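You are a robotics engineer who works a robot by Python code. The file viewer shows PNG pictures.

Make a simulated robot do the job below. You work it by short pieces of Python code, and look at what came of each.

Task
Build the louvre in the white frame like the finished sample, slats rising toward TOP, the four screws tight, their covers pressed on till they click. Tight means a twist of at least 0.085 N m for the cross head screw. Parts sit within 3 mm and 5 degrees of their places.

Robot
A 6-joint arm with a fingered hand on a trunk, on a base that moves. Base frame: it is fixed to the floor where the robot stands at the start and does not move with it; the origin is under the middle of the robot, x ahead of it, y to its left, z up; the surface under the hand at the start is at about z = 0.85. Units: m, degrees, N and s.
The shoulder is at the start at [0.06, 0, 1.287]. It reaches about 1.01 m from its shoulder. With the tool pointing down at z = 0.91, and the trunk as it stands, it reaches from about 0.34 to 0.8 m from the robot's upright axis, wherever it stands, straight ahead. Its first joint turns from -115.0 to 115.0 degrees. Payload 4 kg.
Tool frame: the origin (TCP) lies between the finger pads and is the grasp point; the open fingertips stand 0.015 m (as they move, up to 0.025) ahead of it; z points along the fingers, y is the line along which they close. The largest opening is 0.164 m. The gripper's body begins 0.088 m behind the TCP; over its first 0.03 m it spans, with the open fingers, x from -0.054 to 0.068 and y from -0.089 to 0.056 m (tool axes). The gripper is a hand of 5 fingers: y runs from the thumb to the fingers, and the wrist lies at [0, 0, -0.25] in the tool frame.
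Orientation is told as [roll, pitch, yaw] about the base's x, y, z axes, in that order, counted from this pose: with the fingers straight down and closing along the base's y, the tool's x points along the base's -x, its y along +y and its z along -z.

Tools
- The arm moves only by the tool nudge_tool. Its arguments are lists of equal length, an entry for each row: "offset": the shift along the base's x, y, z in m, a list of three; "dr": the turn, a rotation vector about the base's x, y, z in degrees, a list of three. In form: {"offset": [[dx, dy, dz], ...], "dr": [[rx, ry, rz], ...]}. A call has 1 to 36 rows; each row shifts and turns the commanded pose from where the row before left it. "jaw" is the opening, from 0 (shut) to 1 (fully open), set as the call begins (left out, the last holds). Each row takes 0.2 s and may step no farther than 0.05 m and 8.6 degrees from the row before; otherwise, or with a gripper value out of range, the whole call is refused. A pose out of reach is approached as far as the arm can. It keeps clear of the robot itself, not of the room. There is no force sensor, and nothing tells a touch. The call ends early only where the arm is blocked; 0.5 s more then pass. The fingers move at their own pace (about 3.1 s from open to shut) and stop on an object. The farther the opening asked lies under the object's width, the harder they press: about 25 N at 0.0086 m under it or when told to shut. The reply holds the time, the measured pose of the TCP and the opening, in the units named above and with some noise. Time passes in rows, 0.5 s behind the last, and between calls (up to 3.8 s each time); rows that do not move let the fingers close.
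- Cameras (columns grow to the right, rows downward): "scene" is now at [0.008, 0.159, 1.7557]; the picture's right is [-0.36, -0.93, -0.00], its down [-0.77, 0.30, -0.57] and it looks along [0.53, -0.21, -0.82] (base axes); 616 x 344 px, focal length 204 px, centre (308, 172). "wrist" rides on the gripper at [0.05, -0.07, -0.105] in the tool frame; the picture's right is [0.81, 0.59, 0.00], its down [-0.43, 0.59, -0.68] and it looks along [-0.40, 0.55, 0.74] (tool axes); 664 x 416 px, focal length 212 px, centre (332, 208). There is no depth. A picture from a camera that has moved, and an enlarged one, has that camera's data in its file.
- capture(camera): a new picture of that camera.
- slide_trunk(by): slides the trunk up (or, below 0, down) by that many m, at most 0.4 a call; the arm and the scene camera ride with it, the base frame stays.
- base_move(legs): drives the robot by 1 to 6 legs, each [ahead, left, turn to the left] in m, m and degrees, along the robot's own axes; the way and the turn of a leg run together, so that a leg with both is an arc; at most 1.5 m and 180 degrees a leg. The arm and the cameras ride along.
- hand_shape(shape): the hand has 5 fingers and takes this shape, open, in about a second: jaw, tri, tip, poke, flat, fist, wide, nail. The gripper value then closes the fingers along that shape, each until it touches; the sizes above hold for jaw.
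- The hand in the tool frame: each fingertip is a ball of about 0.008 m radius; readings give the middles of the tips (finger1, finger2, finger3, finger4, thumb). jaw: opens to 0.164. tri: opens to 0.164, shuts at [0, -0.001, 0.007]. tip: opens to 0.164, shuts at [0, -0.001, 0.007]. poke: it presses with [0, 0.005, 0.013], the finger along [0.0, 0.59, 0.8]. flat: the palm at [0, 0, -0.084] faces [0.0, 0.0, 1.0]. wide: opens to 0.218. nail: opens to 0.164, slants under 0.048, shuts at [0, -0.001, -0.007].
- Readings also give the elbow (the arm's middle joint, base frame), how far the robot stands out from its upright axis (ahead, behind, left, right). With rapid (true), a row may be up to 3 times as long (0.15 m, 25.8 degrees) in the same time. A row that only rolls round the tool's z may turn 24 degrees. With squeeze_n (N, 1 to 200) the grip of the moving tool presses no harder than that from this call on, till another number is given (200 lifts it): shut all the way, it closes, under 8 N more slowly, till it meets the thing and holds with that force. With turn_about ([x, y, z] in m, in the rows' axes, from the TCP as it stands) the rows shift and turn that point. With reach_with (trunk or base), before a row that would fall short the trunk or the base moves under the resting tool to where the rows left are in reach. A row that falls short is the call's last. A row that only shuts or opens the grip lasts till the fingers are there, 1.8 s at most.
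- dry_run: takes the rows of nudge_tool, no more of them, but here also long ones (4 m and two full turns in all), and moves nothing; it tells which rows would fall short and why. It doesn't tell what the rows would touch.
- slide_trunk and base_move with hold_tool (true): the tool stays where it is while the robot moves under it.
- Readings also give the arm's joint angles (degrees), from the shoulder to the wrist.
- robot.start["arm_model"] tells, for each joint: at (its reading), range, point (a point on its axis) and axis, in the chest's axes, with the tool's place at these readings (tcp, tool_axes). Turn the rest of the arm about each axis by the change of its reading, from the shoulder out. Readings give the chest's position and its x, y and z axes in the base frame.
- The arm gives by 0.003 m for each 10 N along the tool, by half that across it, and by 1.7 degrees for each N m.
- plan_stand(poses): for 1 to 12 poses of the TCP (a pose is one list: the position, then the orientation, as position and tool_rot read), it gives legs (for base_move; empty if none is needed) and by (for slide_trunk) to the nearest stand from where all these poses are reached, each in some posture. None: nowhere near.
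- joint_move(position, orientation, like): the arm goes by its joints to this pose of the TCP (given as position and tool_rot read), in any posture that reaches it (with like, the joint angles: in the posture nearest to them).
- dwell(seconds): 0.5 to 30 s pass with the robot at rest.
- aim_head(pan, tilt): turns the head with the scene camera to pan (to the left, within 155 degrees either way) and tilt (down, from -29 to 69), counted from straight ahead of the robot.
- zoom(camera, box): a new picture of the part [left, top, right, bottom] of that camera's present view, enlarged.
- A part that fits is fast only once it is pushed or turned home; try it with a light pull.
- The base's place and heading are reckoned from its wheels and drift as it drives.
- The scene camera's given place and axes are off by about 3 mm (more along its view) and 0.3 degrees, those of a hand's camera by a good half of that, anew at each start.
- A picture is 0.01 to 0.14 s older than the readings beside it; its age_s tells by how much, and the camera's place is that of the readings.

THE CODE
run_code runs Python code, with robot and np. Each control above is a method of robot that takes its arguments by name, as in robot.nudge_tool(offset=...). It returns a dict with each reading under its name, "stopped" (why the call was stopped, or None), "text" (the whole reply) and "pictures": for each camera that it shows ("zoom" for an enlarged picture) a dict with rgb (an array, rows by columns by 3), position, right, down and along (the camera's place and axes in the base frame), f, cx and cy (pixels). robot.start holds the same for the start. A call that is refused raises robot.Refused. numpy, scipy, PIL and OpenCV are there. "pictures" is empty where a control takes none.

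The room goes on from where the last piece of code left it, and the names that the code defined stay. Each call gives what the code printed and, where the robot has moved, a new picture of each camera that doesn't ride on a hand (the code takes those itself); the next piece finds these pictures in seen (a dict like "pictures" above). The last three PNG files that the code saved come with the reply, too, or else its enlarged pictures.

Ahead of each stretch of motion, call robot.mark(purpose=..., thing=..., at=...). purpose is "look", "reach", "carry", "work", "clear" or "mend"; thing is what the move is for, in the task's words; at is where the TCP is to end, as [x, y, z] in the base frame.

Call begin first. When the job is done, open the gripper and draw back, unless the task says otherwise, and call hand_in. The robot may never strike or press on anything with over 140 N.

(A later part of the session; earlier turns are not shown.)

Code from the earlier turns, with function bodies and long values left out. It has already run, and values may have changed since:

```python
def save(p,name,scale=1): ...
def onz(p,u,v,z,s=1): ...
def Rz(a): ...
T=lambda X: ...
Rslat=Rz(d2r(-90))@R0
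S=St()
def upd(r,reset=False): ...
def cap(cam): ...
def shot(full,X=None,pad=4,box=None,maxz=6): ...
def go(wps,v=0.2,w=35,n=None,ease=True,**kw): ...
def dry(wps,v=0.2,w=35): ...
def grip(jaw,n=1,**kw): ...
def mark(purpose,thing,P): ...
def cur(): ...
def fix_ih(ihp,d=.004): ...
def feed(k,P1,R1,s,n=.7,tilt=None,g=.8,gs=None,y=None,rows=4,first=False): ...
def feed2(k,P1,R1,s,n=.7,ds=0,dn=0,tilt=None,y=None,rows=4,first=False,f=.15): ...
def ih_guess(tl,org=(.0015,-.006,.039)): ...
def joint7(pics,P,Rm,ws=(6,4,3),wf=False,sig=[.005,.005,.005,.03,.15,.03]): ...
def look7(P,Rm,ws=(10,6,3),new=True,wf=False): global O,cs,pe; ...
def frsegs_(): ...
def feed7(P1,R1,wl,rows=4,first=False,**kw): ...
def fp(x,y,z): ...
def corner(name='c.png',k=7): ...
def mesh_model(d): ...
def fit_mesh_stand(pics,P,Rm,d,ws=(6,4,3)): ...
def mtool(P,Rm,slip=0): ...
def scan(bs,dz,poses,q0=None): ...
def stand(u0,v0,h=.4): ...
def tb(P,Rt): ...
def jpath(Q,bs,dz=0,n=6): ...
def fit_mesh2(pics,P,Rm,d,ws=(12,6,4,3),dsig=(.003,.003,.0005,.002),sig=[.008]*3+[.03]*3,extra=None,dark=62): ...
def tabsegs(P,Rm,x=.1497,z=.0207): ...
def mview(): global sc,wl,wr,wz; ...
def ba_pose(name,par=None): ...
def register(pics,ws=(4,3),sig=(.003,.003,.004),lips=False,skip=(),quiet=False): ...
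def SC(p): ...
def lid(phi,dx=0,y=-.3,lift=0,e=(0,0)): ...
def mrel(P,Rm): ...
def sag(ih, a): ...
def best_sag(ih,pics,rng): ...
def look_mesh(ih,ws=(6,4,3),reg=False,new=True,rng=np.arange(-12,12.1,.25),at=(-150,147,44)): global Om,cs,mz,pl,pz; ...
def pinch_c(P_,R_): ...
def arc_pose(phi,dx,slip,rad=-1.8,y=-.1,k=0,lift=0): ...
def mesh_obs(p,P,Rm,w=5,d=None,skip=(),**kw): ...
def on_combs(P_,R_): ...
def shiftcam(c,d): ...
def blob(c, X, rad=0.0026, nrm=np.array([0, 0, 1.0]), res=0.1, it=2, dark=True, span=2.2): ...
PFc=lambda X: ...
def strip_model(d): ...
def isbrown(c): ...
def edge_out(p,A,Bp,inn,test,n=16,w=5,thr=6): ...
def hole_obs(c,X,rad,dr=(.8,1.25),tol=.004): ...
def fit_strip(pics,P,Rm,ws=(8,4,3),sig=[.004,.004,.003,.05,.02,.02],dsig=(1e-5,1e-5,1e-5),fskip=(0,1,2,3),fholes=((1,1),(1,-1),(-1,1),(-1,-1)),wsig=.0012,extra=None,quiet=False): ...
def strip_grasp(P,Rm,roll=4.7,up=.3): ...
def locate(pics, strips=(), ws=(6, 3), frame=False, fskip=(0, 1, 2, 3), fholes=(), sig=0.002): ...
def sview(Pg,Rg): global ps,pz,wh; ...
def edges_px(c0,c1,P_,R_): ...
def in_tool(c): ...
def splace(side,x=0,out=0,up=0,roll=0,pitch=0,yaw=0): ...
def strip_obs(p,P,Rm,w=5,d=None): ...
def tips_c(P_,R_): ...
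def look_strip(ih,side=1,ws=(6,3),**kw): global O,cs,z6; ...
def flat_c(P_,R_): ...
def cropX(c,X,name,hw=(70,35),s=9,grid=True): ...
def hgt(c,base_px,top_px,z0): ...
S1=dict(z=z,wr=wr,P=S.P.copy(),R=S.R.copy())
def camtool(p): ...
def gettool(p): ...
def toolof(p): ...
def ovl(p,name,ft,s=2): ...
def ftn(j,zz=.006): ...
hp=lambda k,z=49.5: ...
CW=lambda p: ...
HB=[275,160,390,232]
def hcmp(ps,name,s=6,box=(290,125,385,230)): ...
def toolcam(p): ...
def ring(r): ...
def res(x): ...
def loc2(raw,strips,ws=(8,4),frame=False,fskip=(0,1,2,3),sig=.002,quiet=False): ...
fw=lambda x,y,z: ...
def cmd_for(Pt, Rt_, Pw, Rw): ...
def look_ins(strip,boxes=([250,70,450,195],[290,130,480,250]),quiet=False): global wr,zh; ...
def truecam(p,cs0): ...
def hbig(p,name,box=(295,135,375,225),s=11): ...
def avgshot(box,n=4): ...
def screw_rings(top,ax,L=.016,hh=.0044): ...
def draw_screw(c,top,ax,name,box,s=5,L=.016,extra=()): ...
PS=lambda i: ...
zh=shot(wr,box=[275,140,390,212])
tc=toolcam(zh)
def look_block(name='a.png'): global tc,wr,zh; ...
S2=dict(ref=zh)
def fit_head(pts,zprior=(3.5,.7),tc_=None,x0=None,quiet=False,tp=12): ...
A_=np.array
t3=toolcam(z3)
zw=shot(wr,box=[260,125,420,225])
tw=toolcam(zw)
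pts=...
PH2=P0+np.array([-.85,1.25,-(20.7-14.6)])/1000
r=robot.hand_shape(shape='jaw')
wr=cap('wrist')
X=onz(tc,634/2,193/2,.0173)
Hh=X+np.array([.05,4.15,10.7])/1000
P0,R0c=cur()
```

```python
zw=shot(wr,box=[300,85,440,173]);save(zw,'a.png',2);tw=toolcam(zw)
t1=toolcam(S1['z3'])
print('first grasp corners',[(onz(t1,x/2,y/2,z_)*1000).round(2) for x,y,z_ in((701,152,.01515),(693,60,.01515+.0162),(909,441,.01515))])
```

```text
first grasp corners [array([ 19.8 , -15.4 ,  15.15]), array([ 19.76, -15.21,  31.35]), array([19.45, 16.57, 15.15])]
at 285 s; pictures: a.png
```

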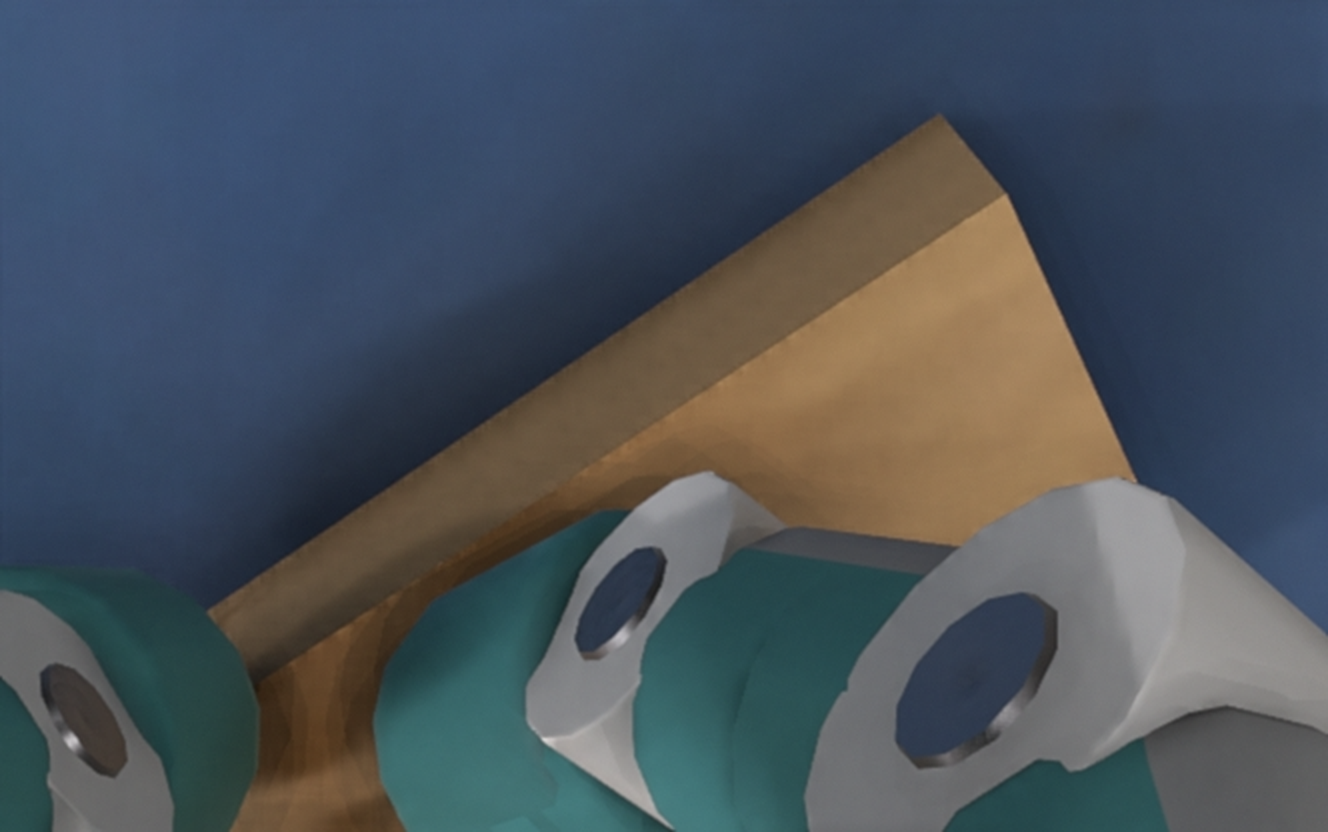

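```python
for zt in (.014,.015,.016):
    cn=onz(tw,1007/2,193/2,zt);h=onz(tc,668/2,218/2,zt);e=onz(tc,885/2,355/2,zt);e2=onz(tw,400/2,589/2,zt);print(zt,(cn*1000).round(2),(h*1000).round(2),'dx',((cn-h)[0]*1000).round(2),'(59.4)  width',((e-e2)[1]*1000).round(2),'(31.97)')
```

```text
0.014 [ 60.05 -17.06  14.  ] [ 1.3  -1.87 14.  ] dx 58.74 (59.4)  width 31.45 (31.97)
0.015 [ 60.14 -16.62  15.  ] [ 0.9 -1.3 15. ] dx 59.24 (59.4)  width 31.71 (31.97)
0.016 [ 60.23 -16.18  16.  ] [ 0.5  -0.74 16.  ] dx 59.73 (59.4)  width 31.98 (31.97)
at 285 s; pictures: none, as the robot has not moved
```

```python
P0,R0c=cur()
go([(P0+np.array([-.7,.5,-.8])/1000,R0c)],n=1,ease=False)
grip(0,n=4,squeeze_n=8)
wr=cap('wrist');S2['g2']=shot(wr,box=HB);print(S.r['fingertips']);save(S2['g2'],'a.png',2)
hbig(S2['g2'],'b.png',box=(290,130,380,225),s=10)
```

```text
t 285.5 stopped None | TCP(table) [ 0.5335 -0.4748  0.8826] cmd-meas mm [ 3.4  3.3 -2.5] rot err [-0.1   0.   -0.05] w 0.0255 q [ 46.  47.   0. 114.   0.  19. -36.] chest z 1.2873
t 287.2 stopped None | TCP(table) [ 0.5344 -0.4719  0.8829] cmd-meas mm [ 2.5  0.3 -2.8] rot err [-0.3  -0.1  -0.05] w 0.007 q [ 46.  47.   0. 114.   1.  20. -36.] chest z 1.2864
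[[0.0105, -0.0017, 0.0075], [0.0032, 0.0068, 0.0062], [-0.0026, 0.0048, 0.0049], [-0.0097, -0.0018, 0.0068], [0.0003, -0.0136, 0.0074]]
at 287 s; pictures: scene, a.png, t.png, b.png
```

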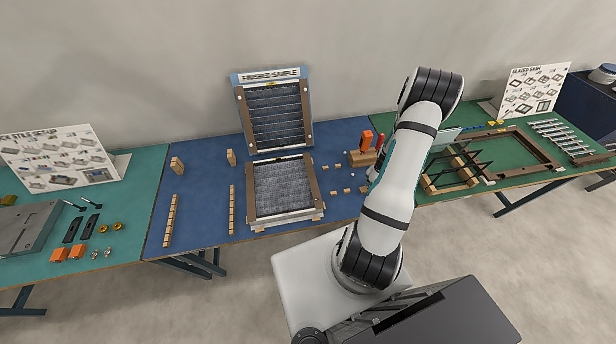

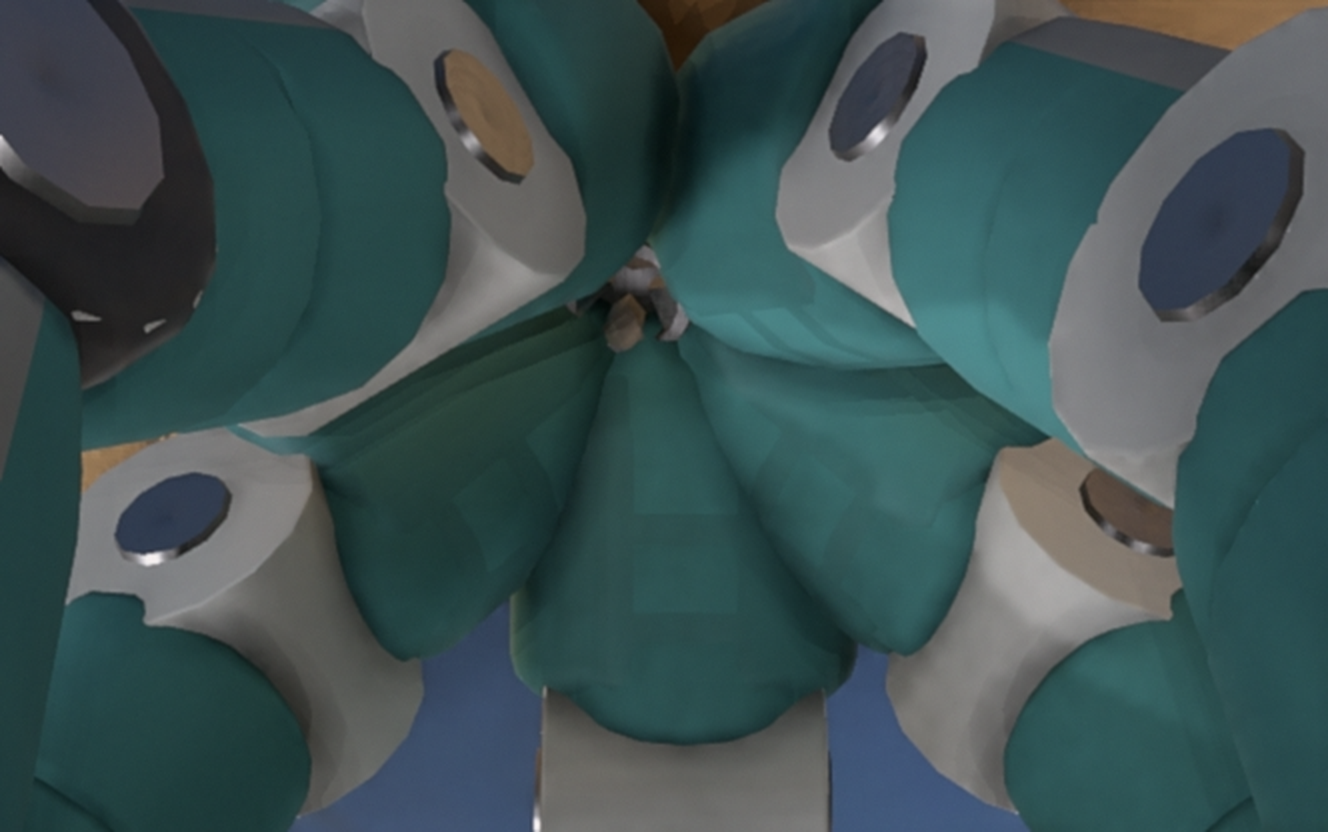

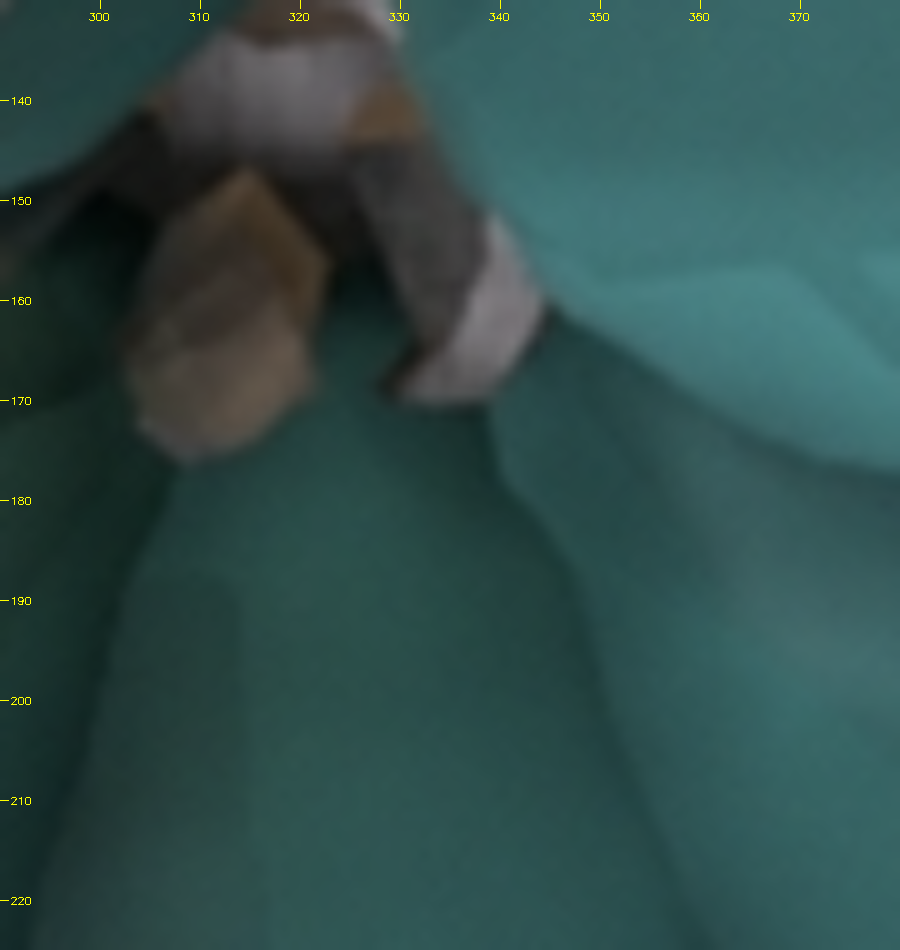

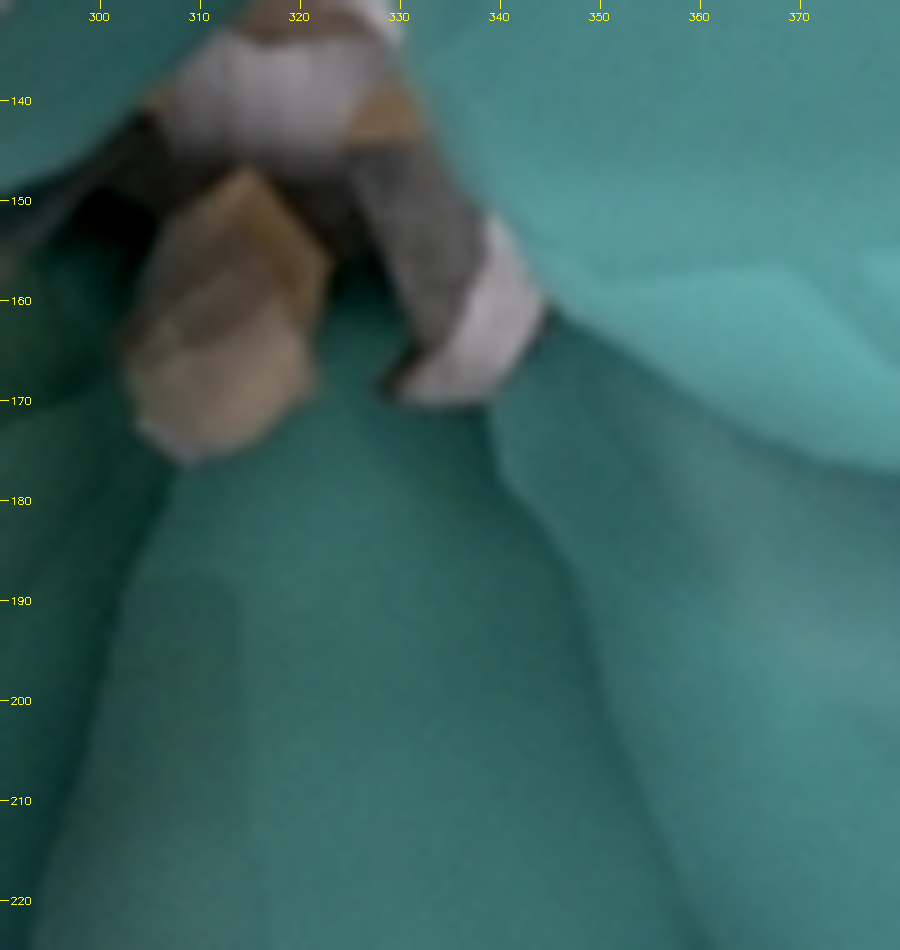

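```python
P0,R0c=cur()
go([(P0+np.array([1.3,0,1.0])/1000,R0c)],n=3,ease=False,jaw=.065)
look_block();print(S.r['fingertips'])
```

```text
t 288.3 stopped None | TCP(table) [ 0.5356 -0.4749  0.8833] cmd-meas mm [ 2.6  3.4 -2.2] rot err [-0.2  -0.1  -0.05] w 0.0096 q [ 46.  47.   0. 114.   0.  20. -36.] chest z 1.2864
[ 0.5343 -0.4736  0.8818]
[[0.0109, -0.0019, 0.0062], [0.0047, 0.0083, 0.0059], [-0.0055, 0.0071, 0.0062], [-0.0108, -0.0025, 0.0072], [0.0001, -0.0155, 0.0072]]
at 288 s; pictures: scene, a.png
```

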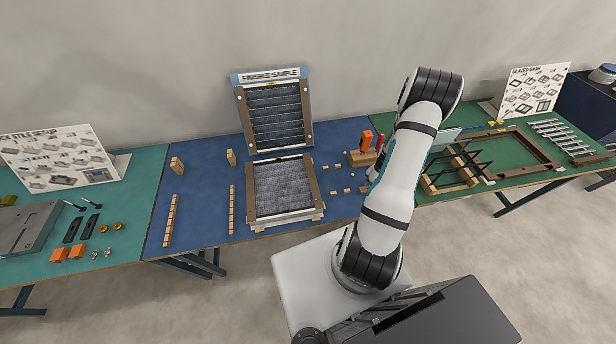

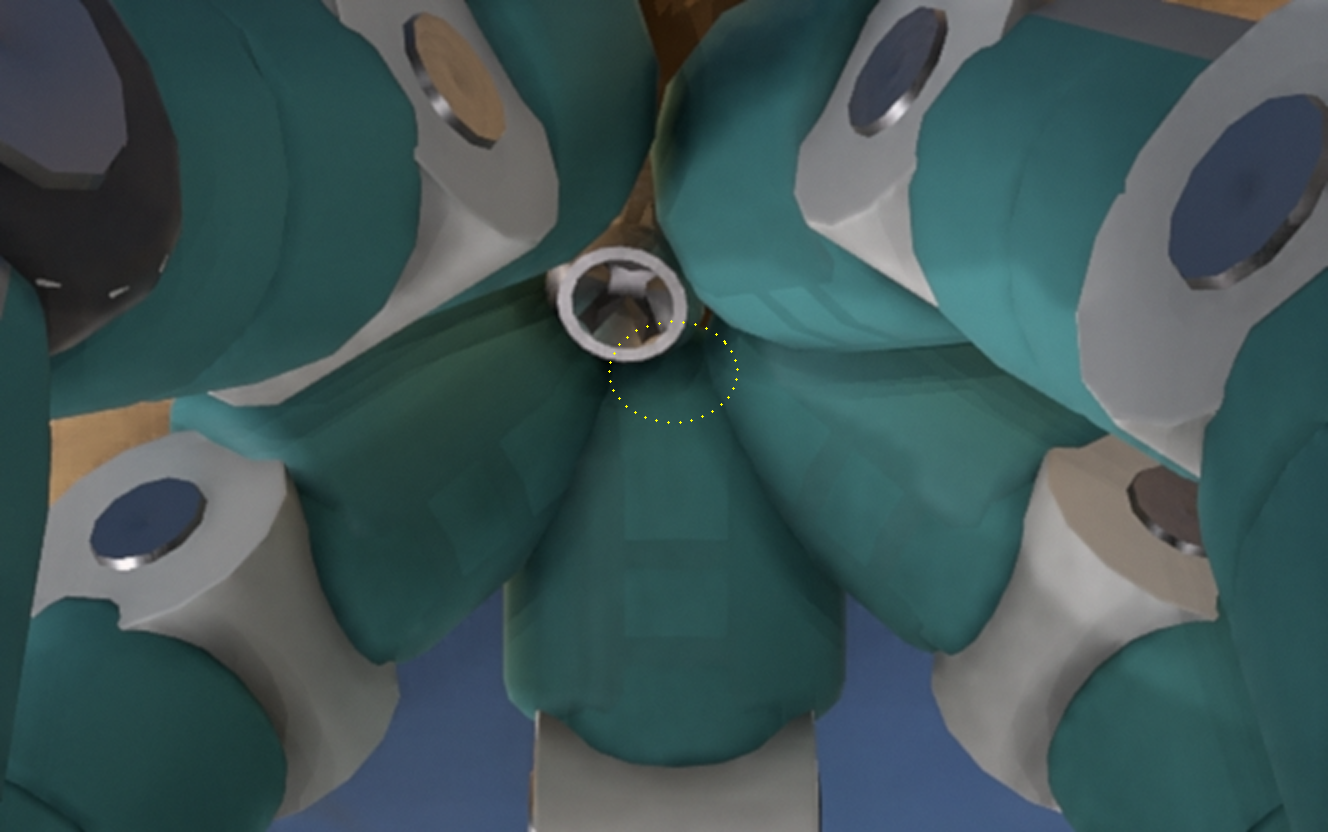

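```python
P0,R0c=cur()
go([(P0+np.array([3.4,0,0])/1000,R0c)],n=3,ease=False)
look_block();print(S.r['fingertips']);hbig(zh,'b.png',box=(265,105,355,195),s=10)
```

```text
t 289.4 stopped None | TCP(table) [ 0.5367 -0.4743  0.8806] cmd-meas mm [5.  2.8 0.5] rot err [-0.2  -0.2   0.05] w 0.0116 q [ 45.  47.   0. 113.   0.  20. -36.] chest z 1.2865
[ 0.5378 -0.4748  0.8812]
[[0.0123, -0.0038, 0.0074], [0.0047, 0.0083, 0.0059], [-0.0055, 0.0071, 0.0062], [-0.0119, -0.0029, 0.0073], [-0.0001, -0.0157, 0.0056]]
at 289 s; pictures: scene, a.png, t.png, b.png
```

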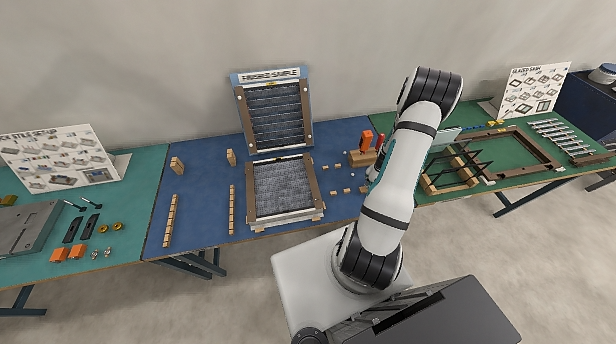

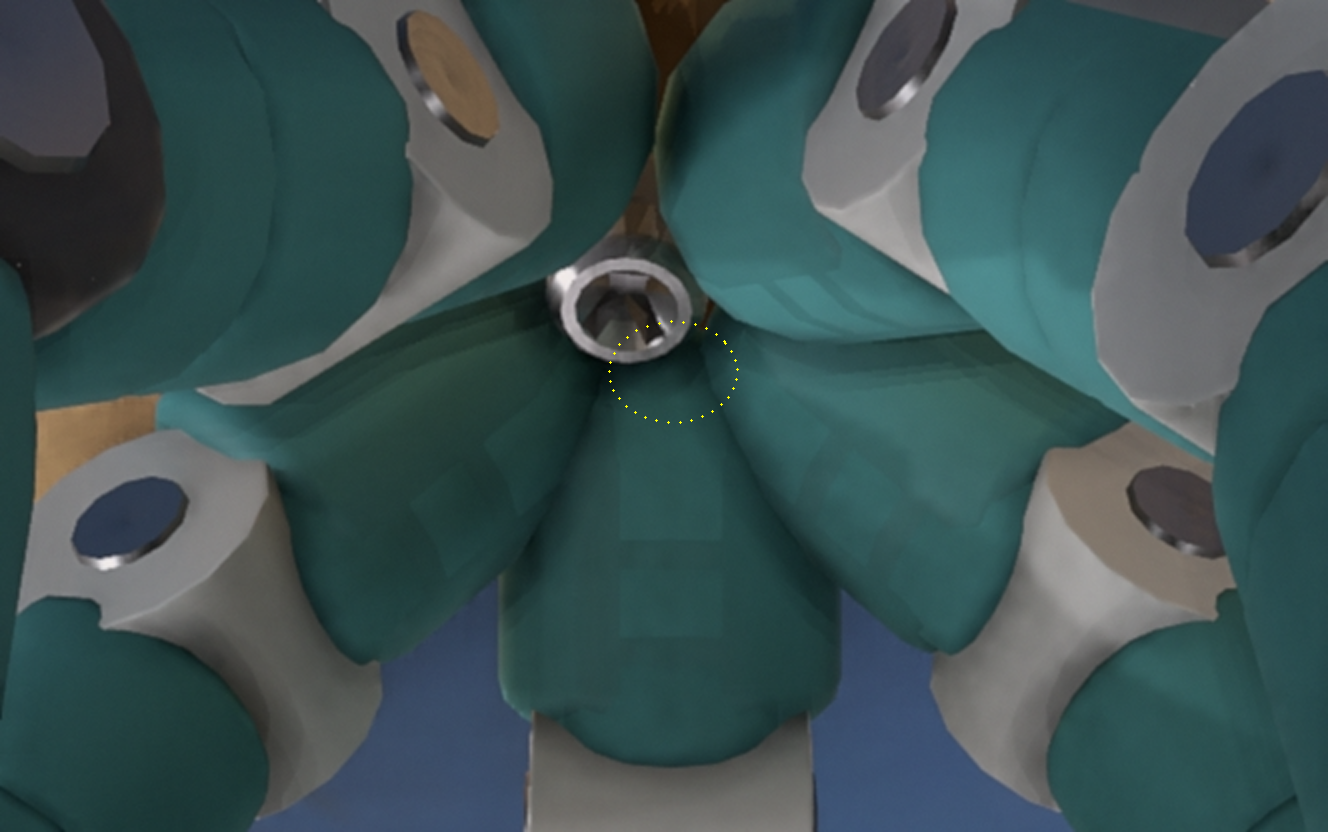

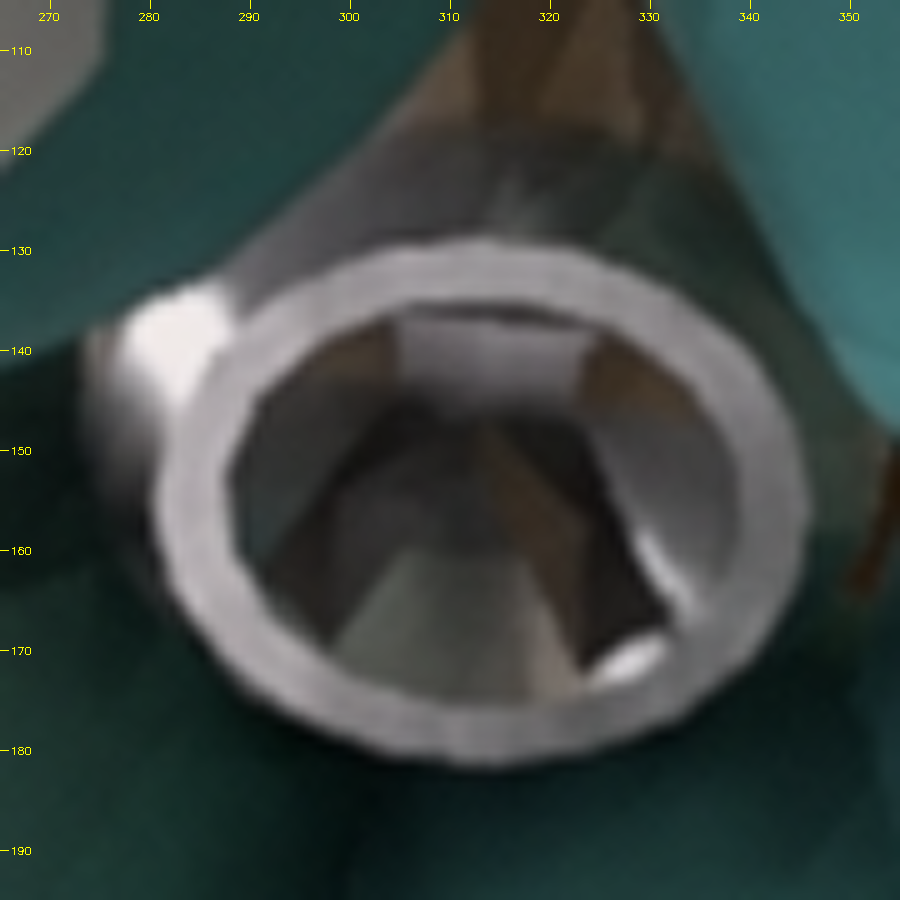

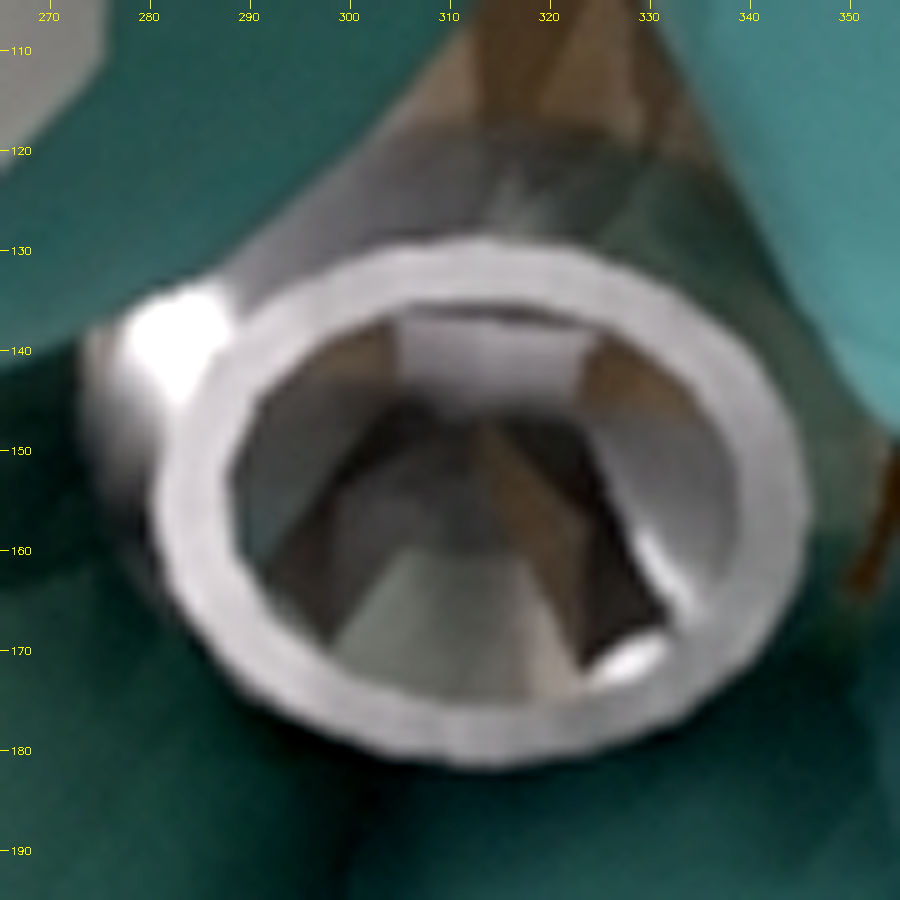

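```python
X=onz(tc,313.2,155.3,.0033);print(X*1000)
P0,R0c=cur()
go([(P0+np.array([X[1]+.0003,X[0],0]),R0c)],n=3,ease=False,jaw=.14)
look_block();print(S.r['fingertips'])
```

```text
[ 0.1543 -4.2614  3.3   ]
t 290.5 stopped None | TCP(table) [ 0.5348 -0.4732  0.8818] cmd-meas mm [ 2.9  1.9 -0.7] rot err [-0.2  -0.1  -0.05] w 0.0247 q [ 46.  47.   0. 114.   0.  19. -36.] chest z 1.2865
[ 0.5348 -0.4733  0.8807]
[[0.0227, -0.007, 0.0062], [0.0107, 0.0143, 0.0054], [-0.0118, 0.015, 0.0061], [-0.0185, -0.0059, 0.0056], [0.0001, -0.0192, 0.0062]]
at 290 s; pictures: scene, a.png
```

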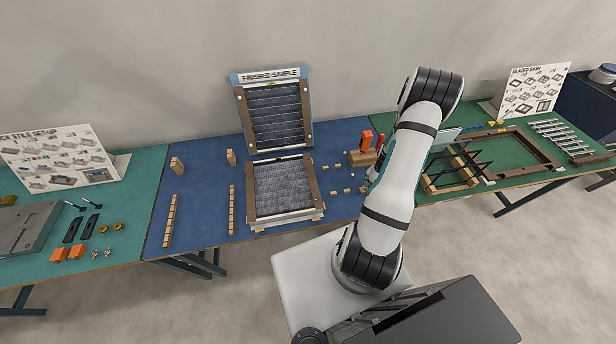

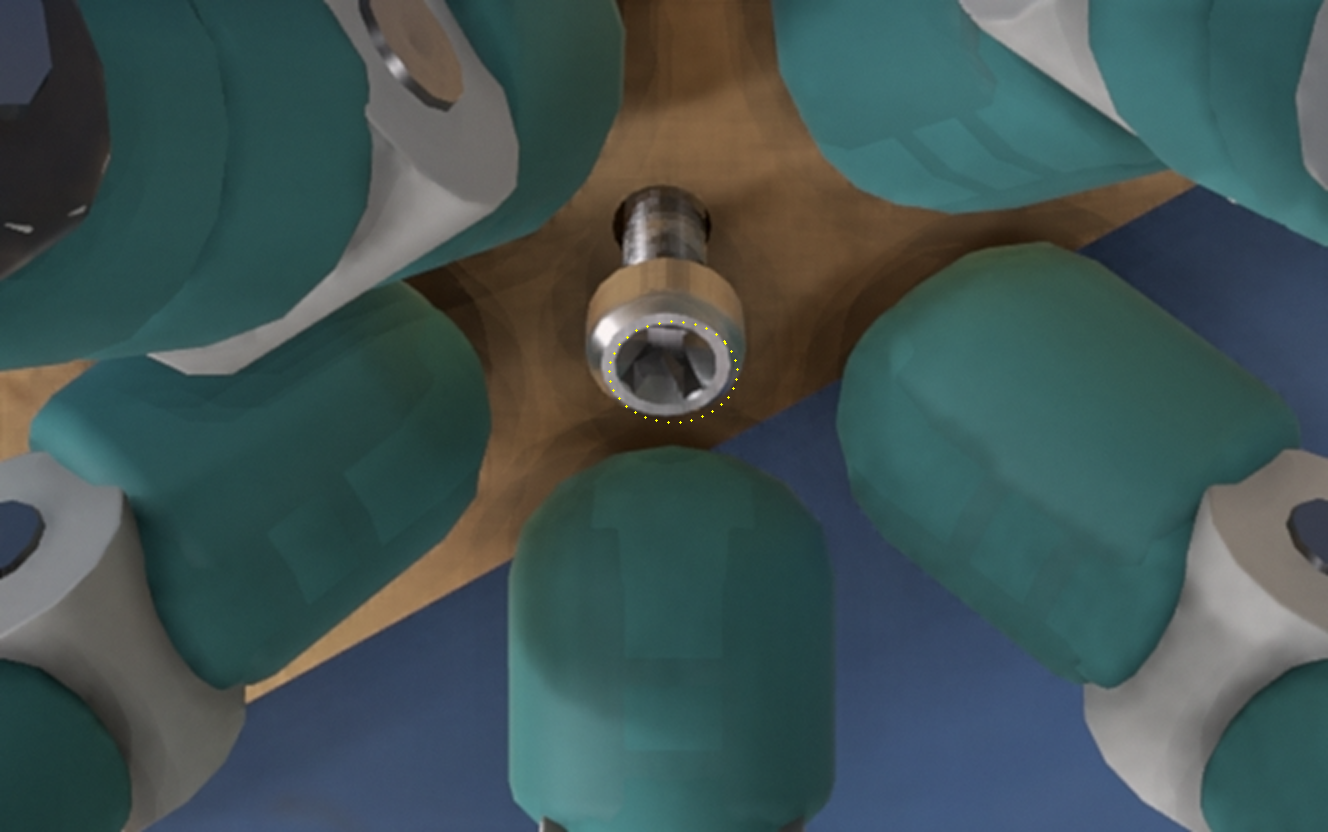

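```python
S2['ref2']=zh
grip(0,n=5,squeeze_n=4)
wr=cap('wrist');S2['g3']=shot(wr,box=HB);print(S.r['fingertips']);save(S2['g3'],'a.png',2)
hbig(S2['g3'],'b.png',box=(290,130,380,225),s=10)
```

```text
t 292.6 stopped None | TCP(table) [ 0.5338 -0.4735  0.8811] cmd-meas mm [3.9 2.1 0. ] rot err [-0.1  -0.1   0.05] w 0.0032 q [ 46.  47.   0. 114.   0.  20. -36.] chest z 1.2865
[[0.0101, -0.0029, 0.0065], [0.0062, 0.0071, 0.0071], [-0.0063, 0.0091, 0.0066], [-0.01, -0.0049, 0.0064], [-0.0002, -0.0101, 0.0071]]
at 293 s; pictures: scene, a.png, t.png, b.png
```

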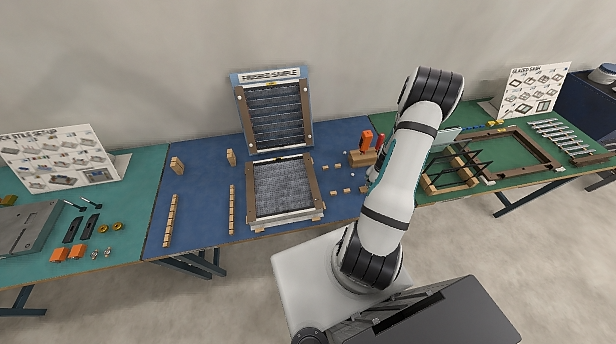

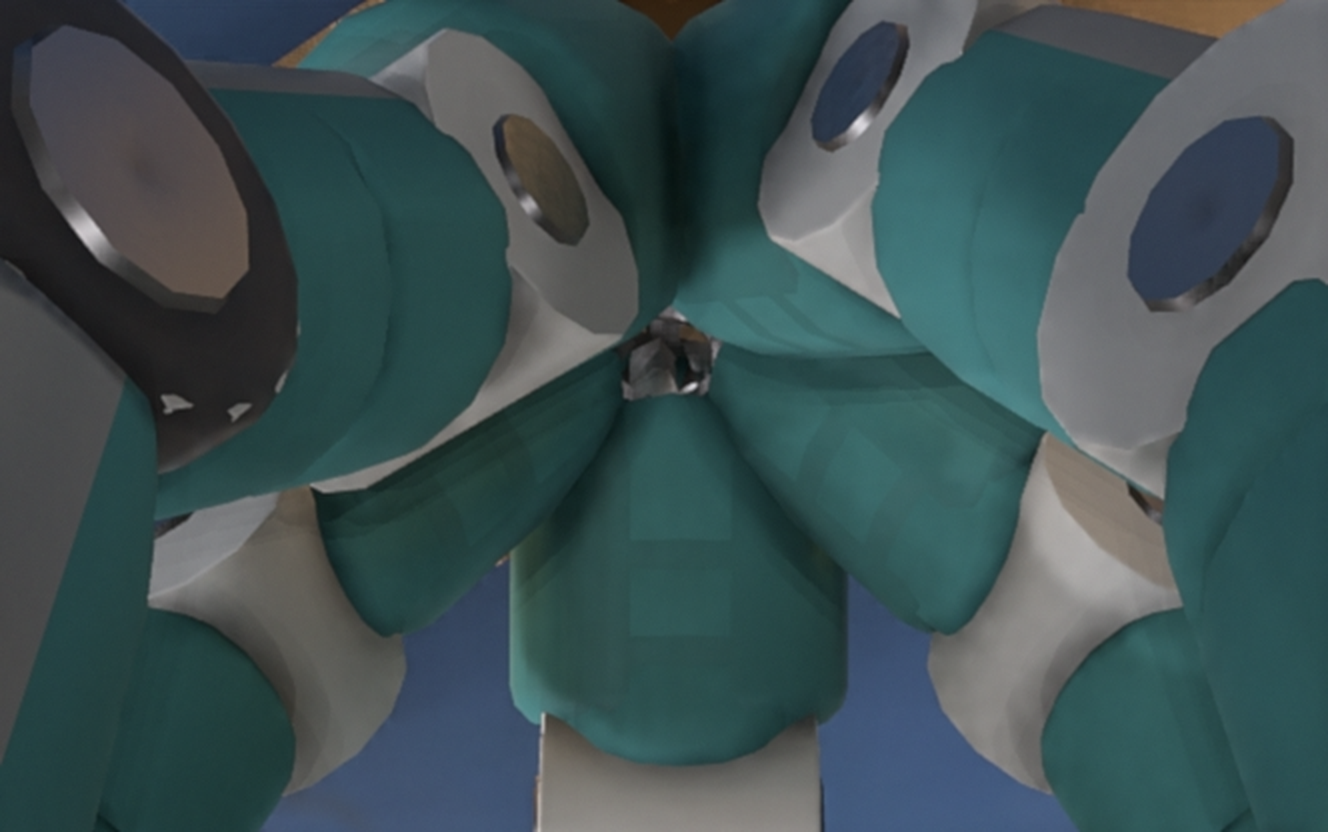

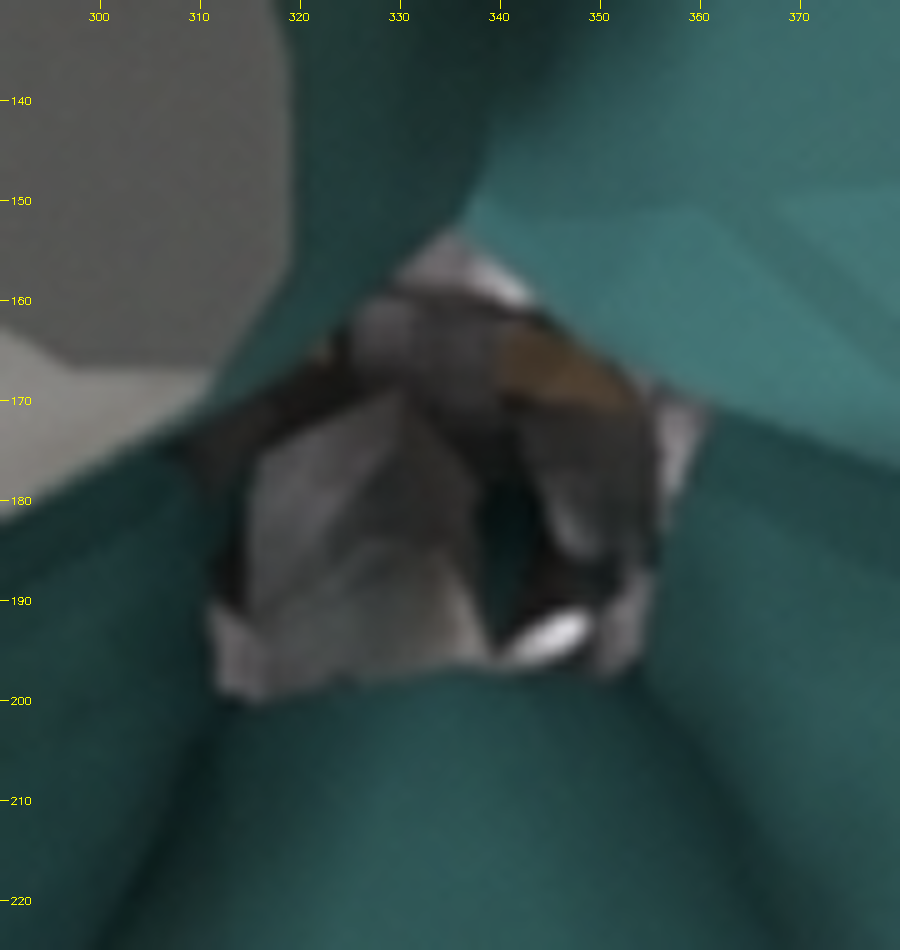

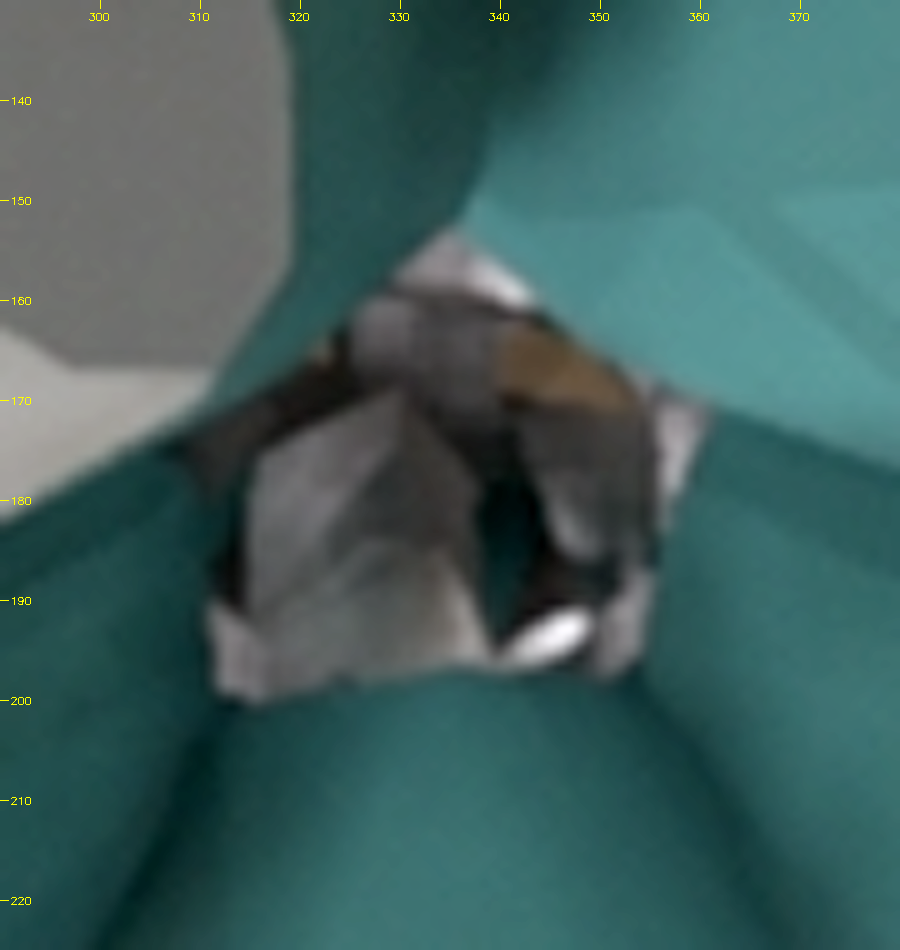

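```python
mark('carry','second screw',T(hp('NL'))+[0,0,.016])
P0,R0c=cur()
go([(P0+[0,0,.016],R0c)],v=.025)
wr=cap('wrist');S2['l3']=shot(wr,box=HB);print(S.r['fingertips'])
hcmp([S2['g3'],S2['l3']],'b.png',s=9,box=(295,140,370,215))
```

```text
t 293.9 stopped None | TCP(table) [ 0.5337 -0.473   0.8963] cmd-meas mm [4.  1.6 0.8] rot err [-0.2  -0.1  -0.05] w 0.0023 q [ 46.  44.   0. 115.   0.  21. -36.] chest z 1.2864
[[0.0101, -0.0029, 0.0065], [0.0062, 0.0071, 0.0071], [-0.0063, 0.0091, 0.0075], [-0.0112, -0.003, 0.0081], [-0.0002, -0.0101, 0.0071]]
at 294 s; pictures: scene, t.png, b.png
```

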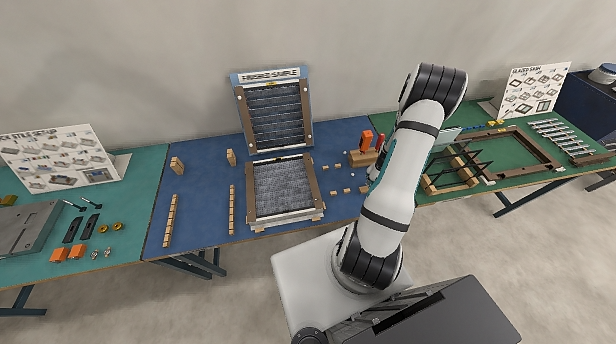

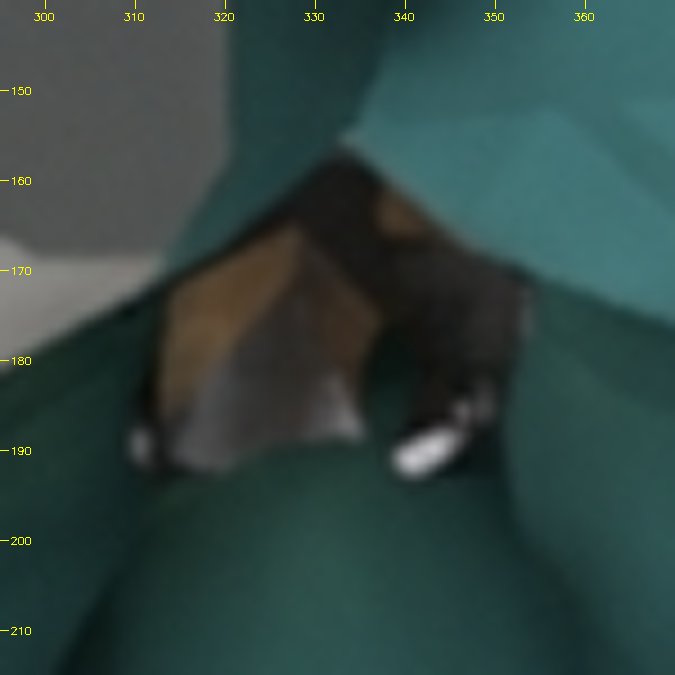

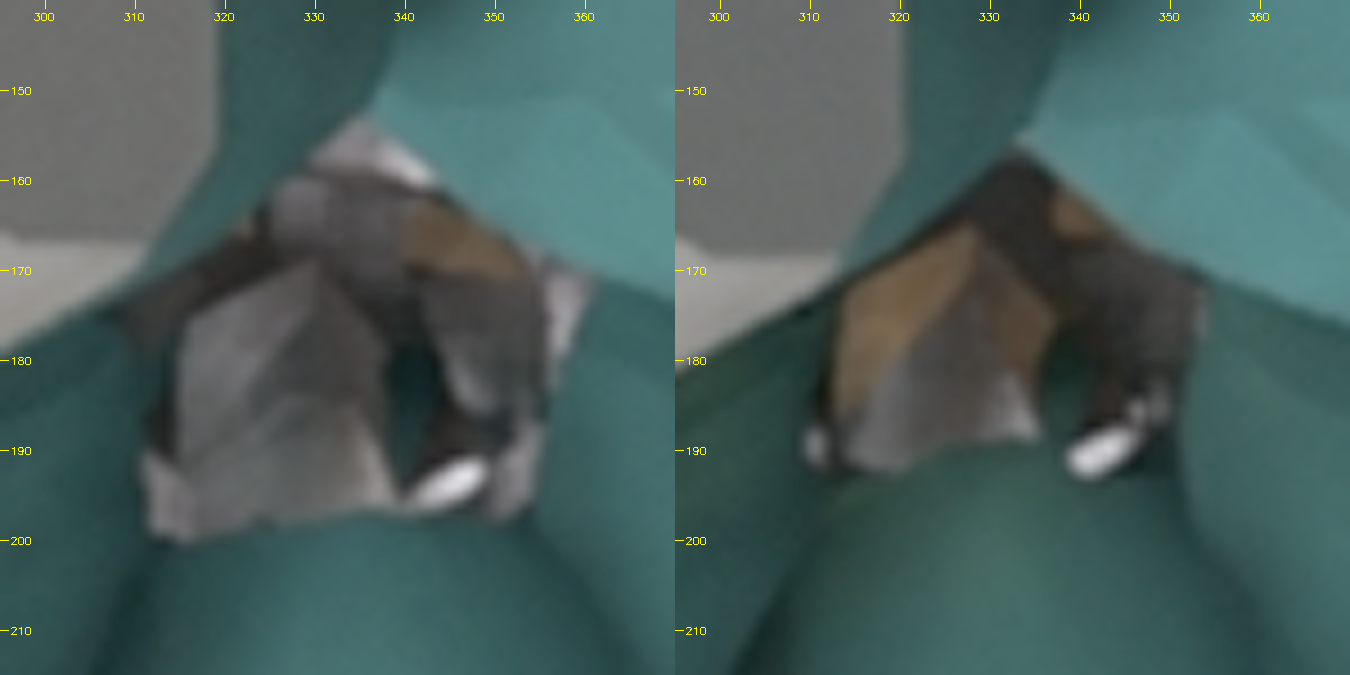

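```python
grip(0,n=3,squeeze_n=1.5)
wr=cap('wrist');S2['l4']=shot(wr,box=HB);print(S.r['fingertips'])
hcmp([S2['l3'],S2['l4']],'b.png',s=9,box=(295,140,370,215))
```

```text
t 294.9 stopped None | TCP(table) [ 0.5337 -0.4731  0.896 ] cmd-meas mm [4.  1.7 1.1] rot err [-0.2  -0.1  -0.05] w 0.003 q [ 46.  44.   0. 115.   0.  21. -36.] chest z 1.2875
[[0.0098, -0.0031, 0.0064], [0.0065, 0.0087, 0.0069], [-0.0065, 0.0092, 0.0065], [-0.0095, -0.0044, 0.0071], [0.0001, -0.0109, 0.0071]]
at 295 s; pictures: scene, t.png, b.png
```

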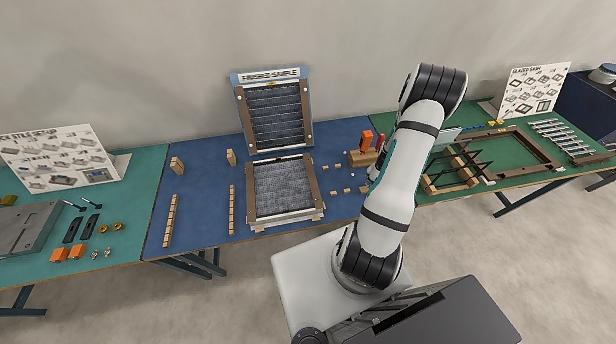

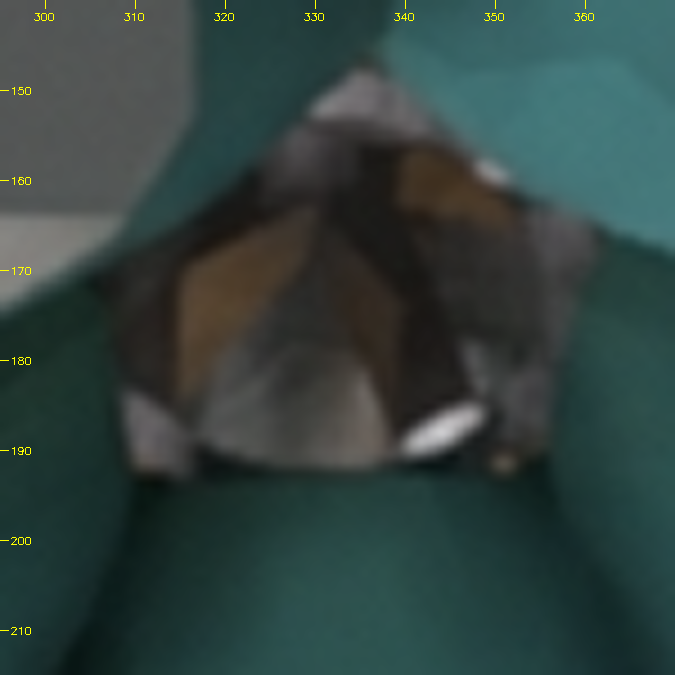

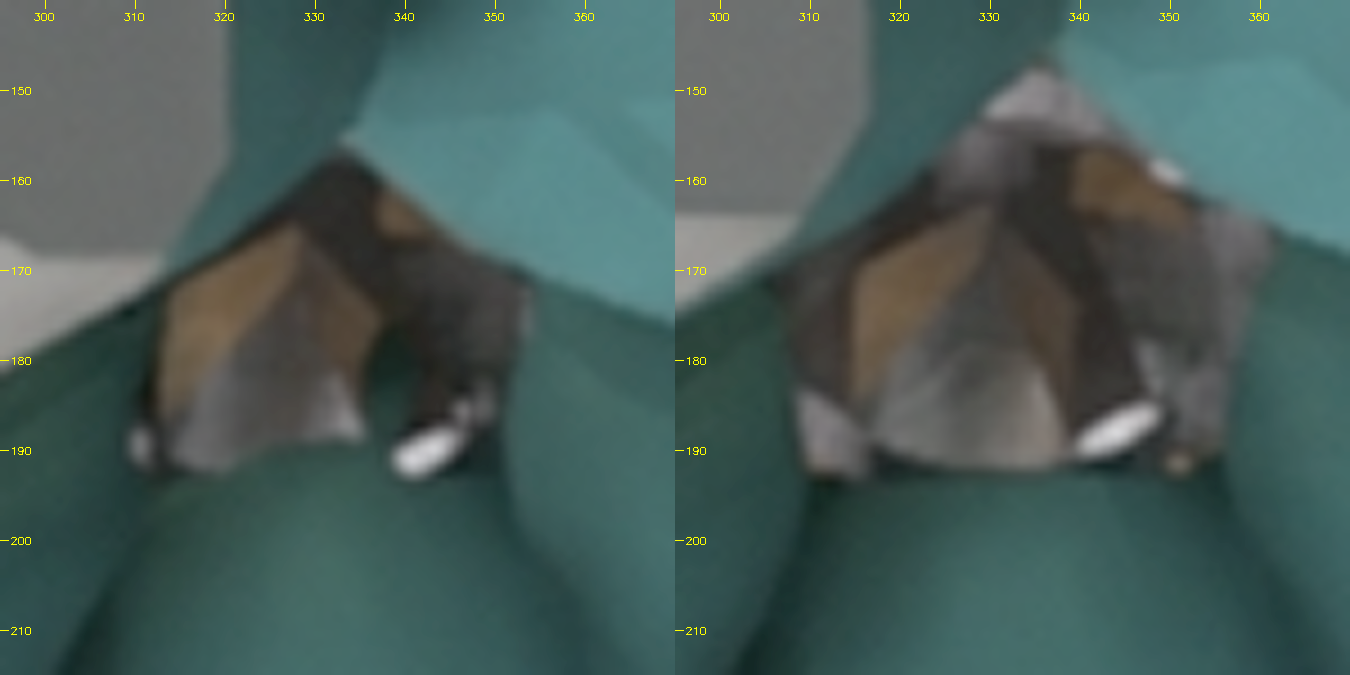

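```python
P0,R0c=cur();H=T(hp('NL'));Ph=H+[.003,.0012,.054]
Rn=Rz(np.radians(75))@Rslat
wps=[(P0+[-.001,.012,.03],Rz(np.radians(2))@R0c),(P0+[-.004,.09,.06],Rz(np.radians(12))@R0c),(Ph+[0,-.06,.006],Rz(np.radians(69))@Rslat),(Ph,Rn)]
dry(wps,v=.24,w=40)
go(wps,v=.24,w=40)
wr=cap('wrist');S2['h']=shot(wr,box=HB);print(S.r['fingertips'],[l for l in S.r['text'].split('\n') if 'allow' in l])
hcmp([S2['l4'],S2['h']],'b.png',s=9,box=(295,140,370,215));save(wr,'wr.png',2)
z4=shot(wr,box=[278,120,389,190]);save(z4,'a.png',2)
```

```text
18 every row is in reach
fingertips at the last pose, as now bent (base frame): [[0.513, 0.039, 0.946], [0.52, 0.048, 0.946], [0.532, 0.044, 0.946], [0.53, 0.03, 0.945], [0.518, 0.028, 0.946]]
t 299.4 stopped None | TCP(table) [0.5107 0.1229 0.9529] cmd-meas mm [2.7 2.5 0.8] rot err [ 0.02 -0.32  0.15] w 0.0022 q [-34.  38.   0. 113.   1.  29. -32.] chest z 1.2873
[[0.0098, -0.0031, 0.0064], [0.0065, 0.0087, 0.0069], [-0.0065, 0.0092, 0.0065], [-0.0106, -0.0039, 0.0082], [0.0001, -0.0109, 0.0071]] ["joints allow a turn about the tool's z of: [200.0, -140.0]"]
at 299 s; pictures: scene, b.png, wr.png, a.png
```

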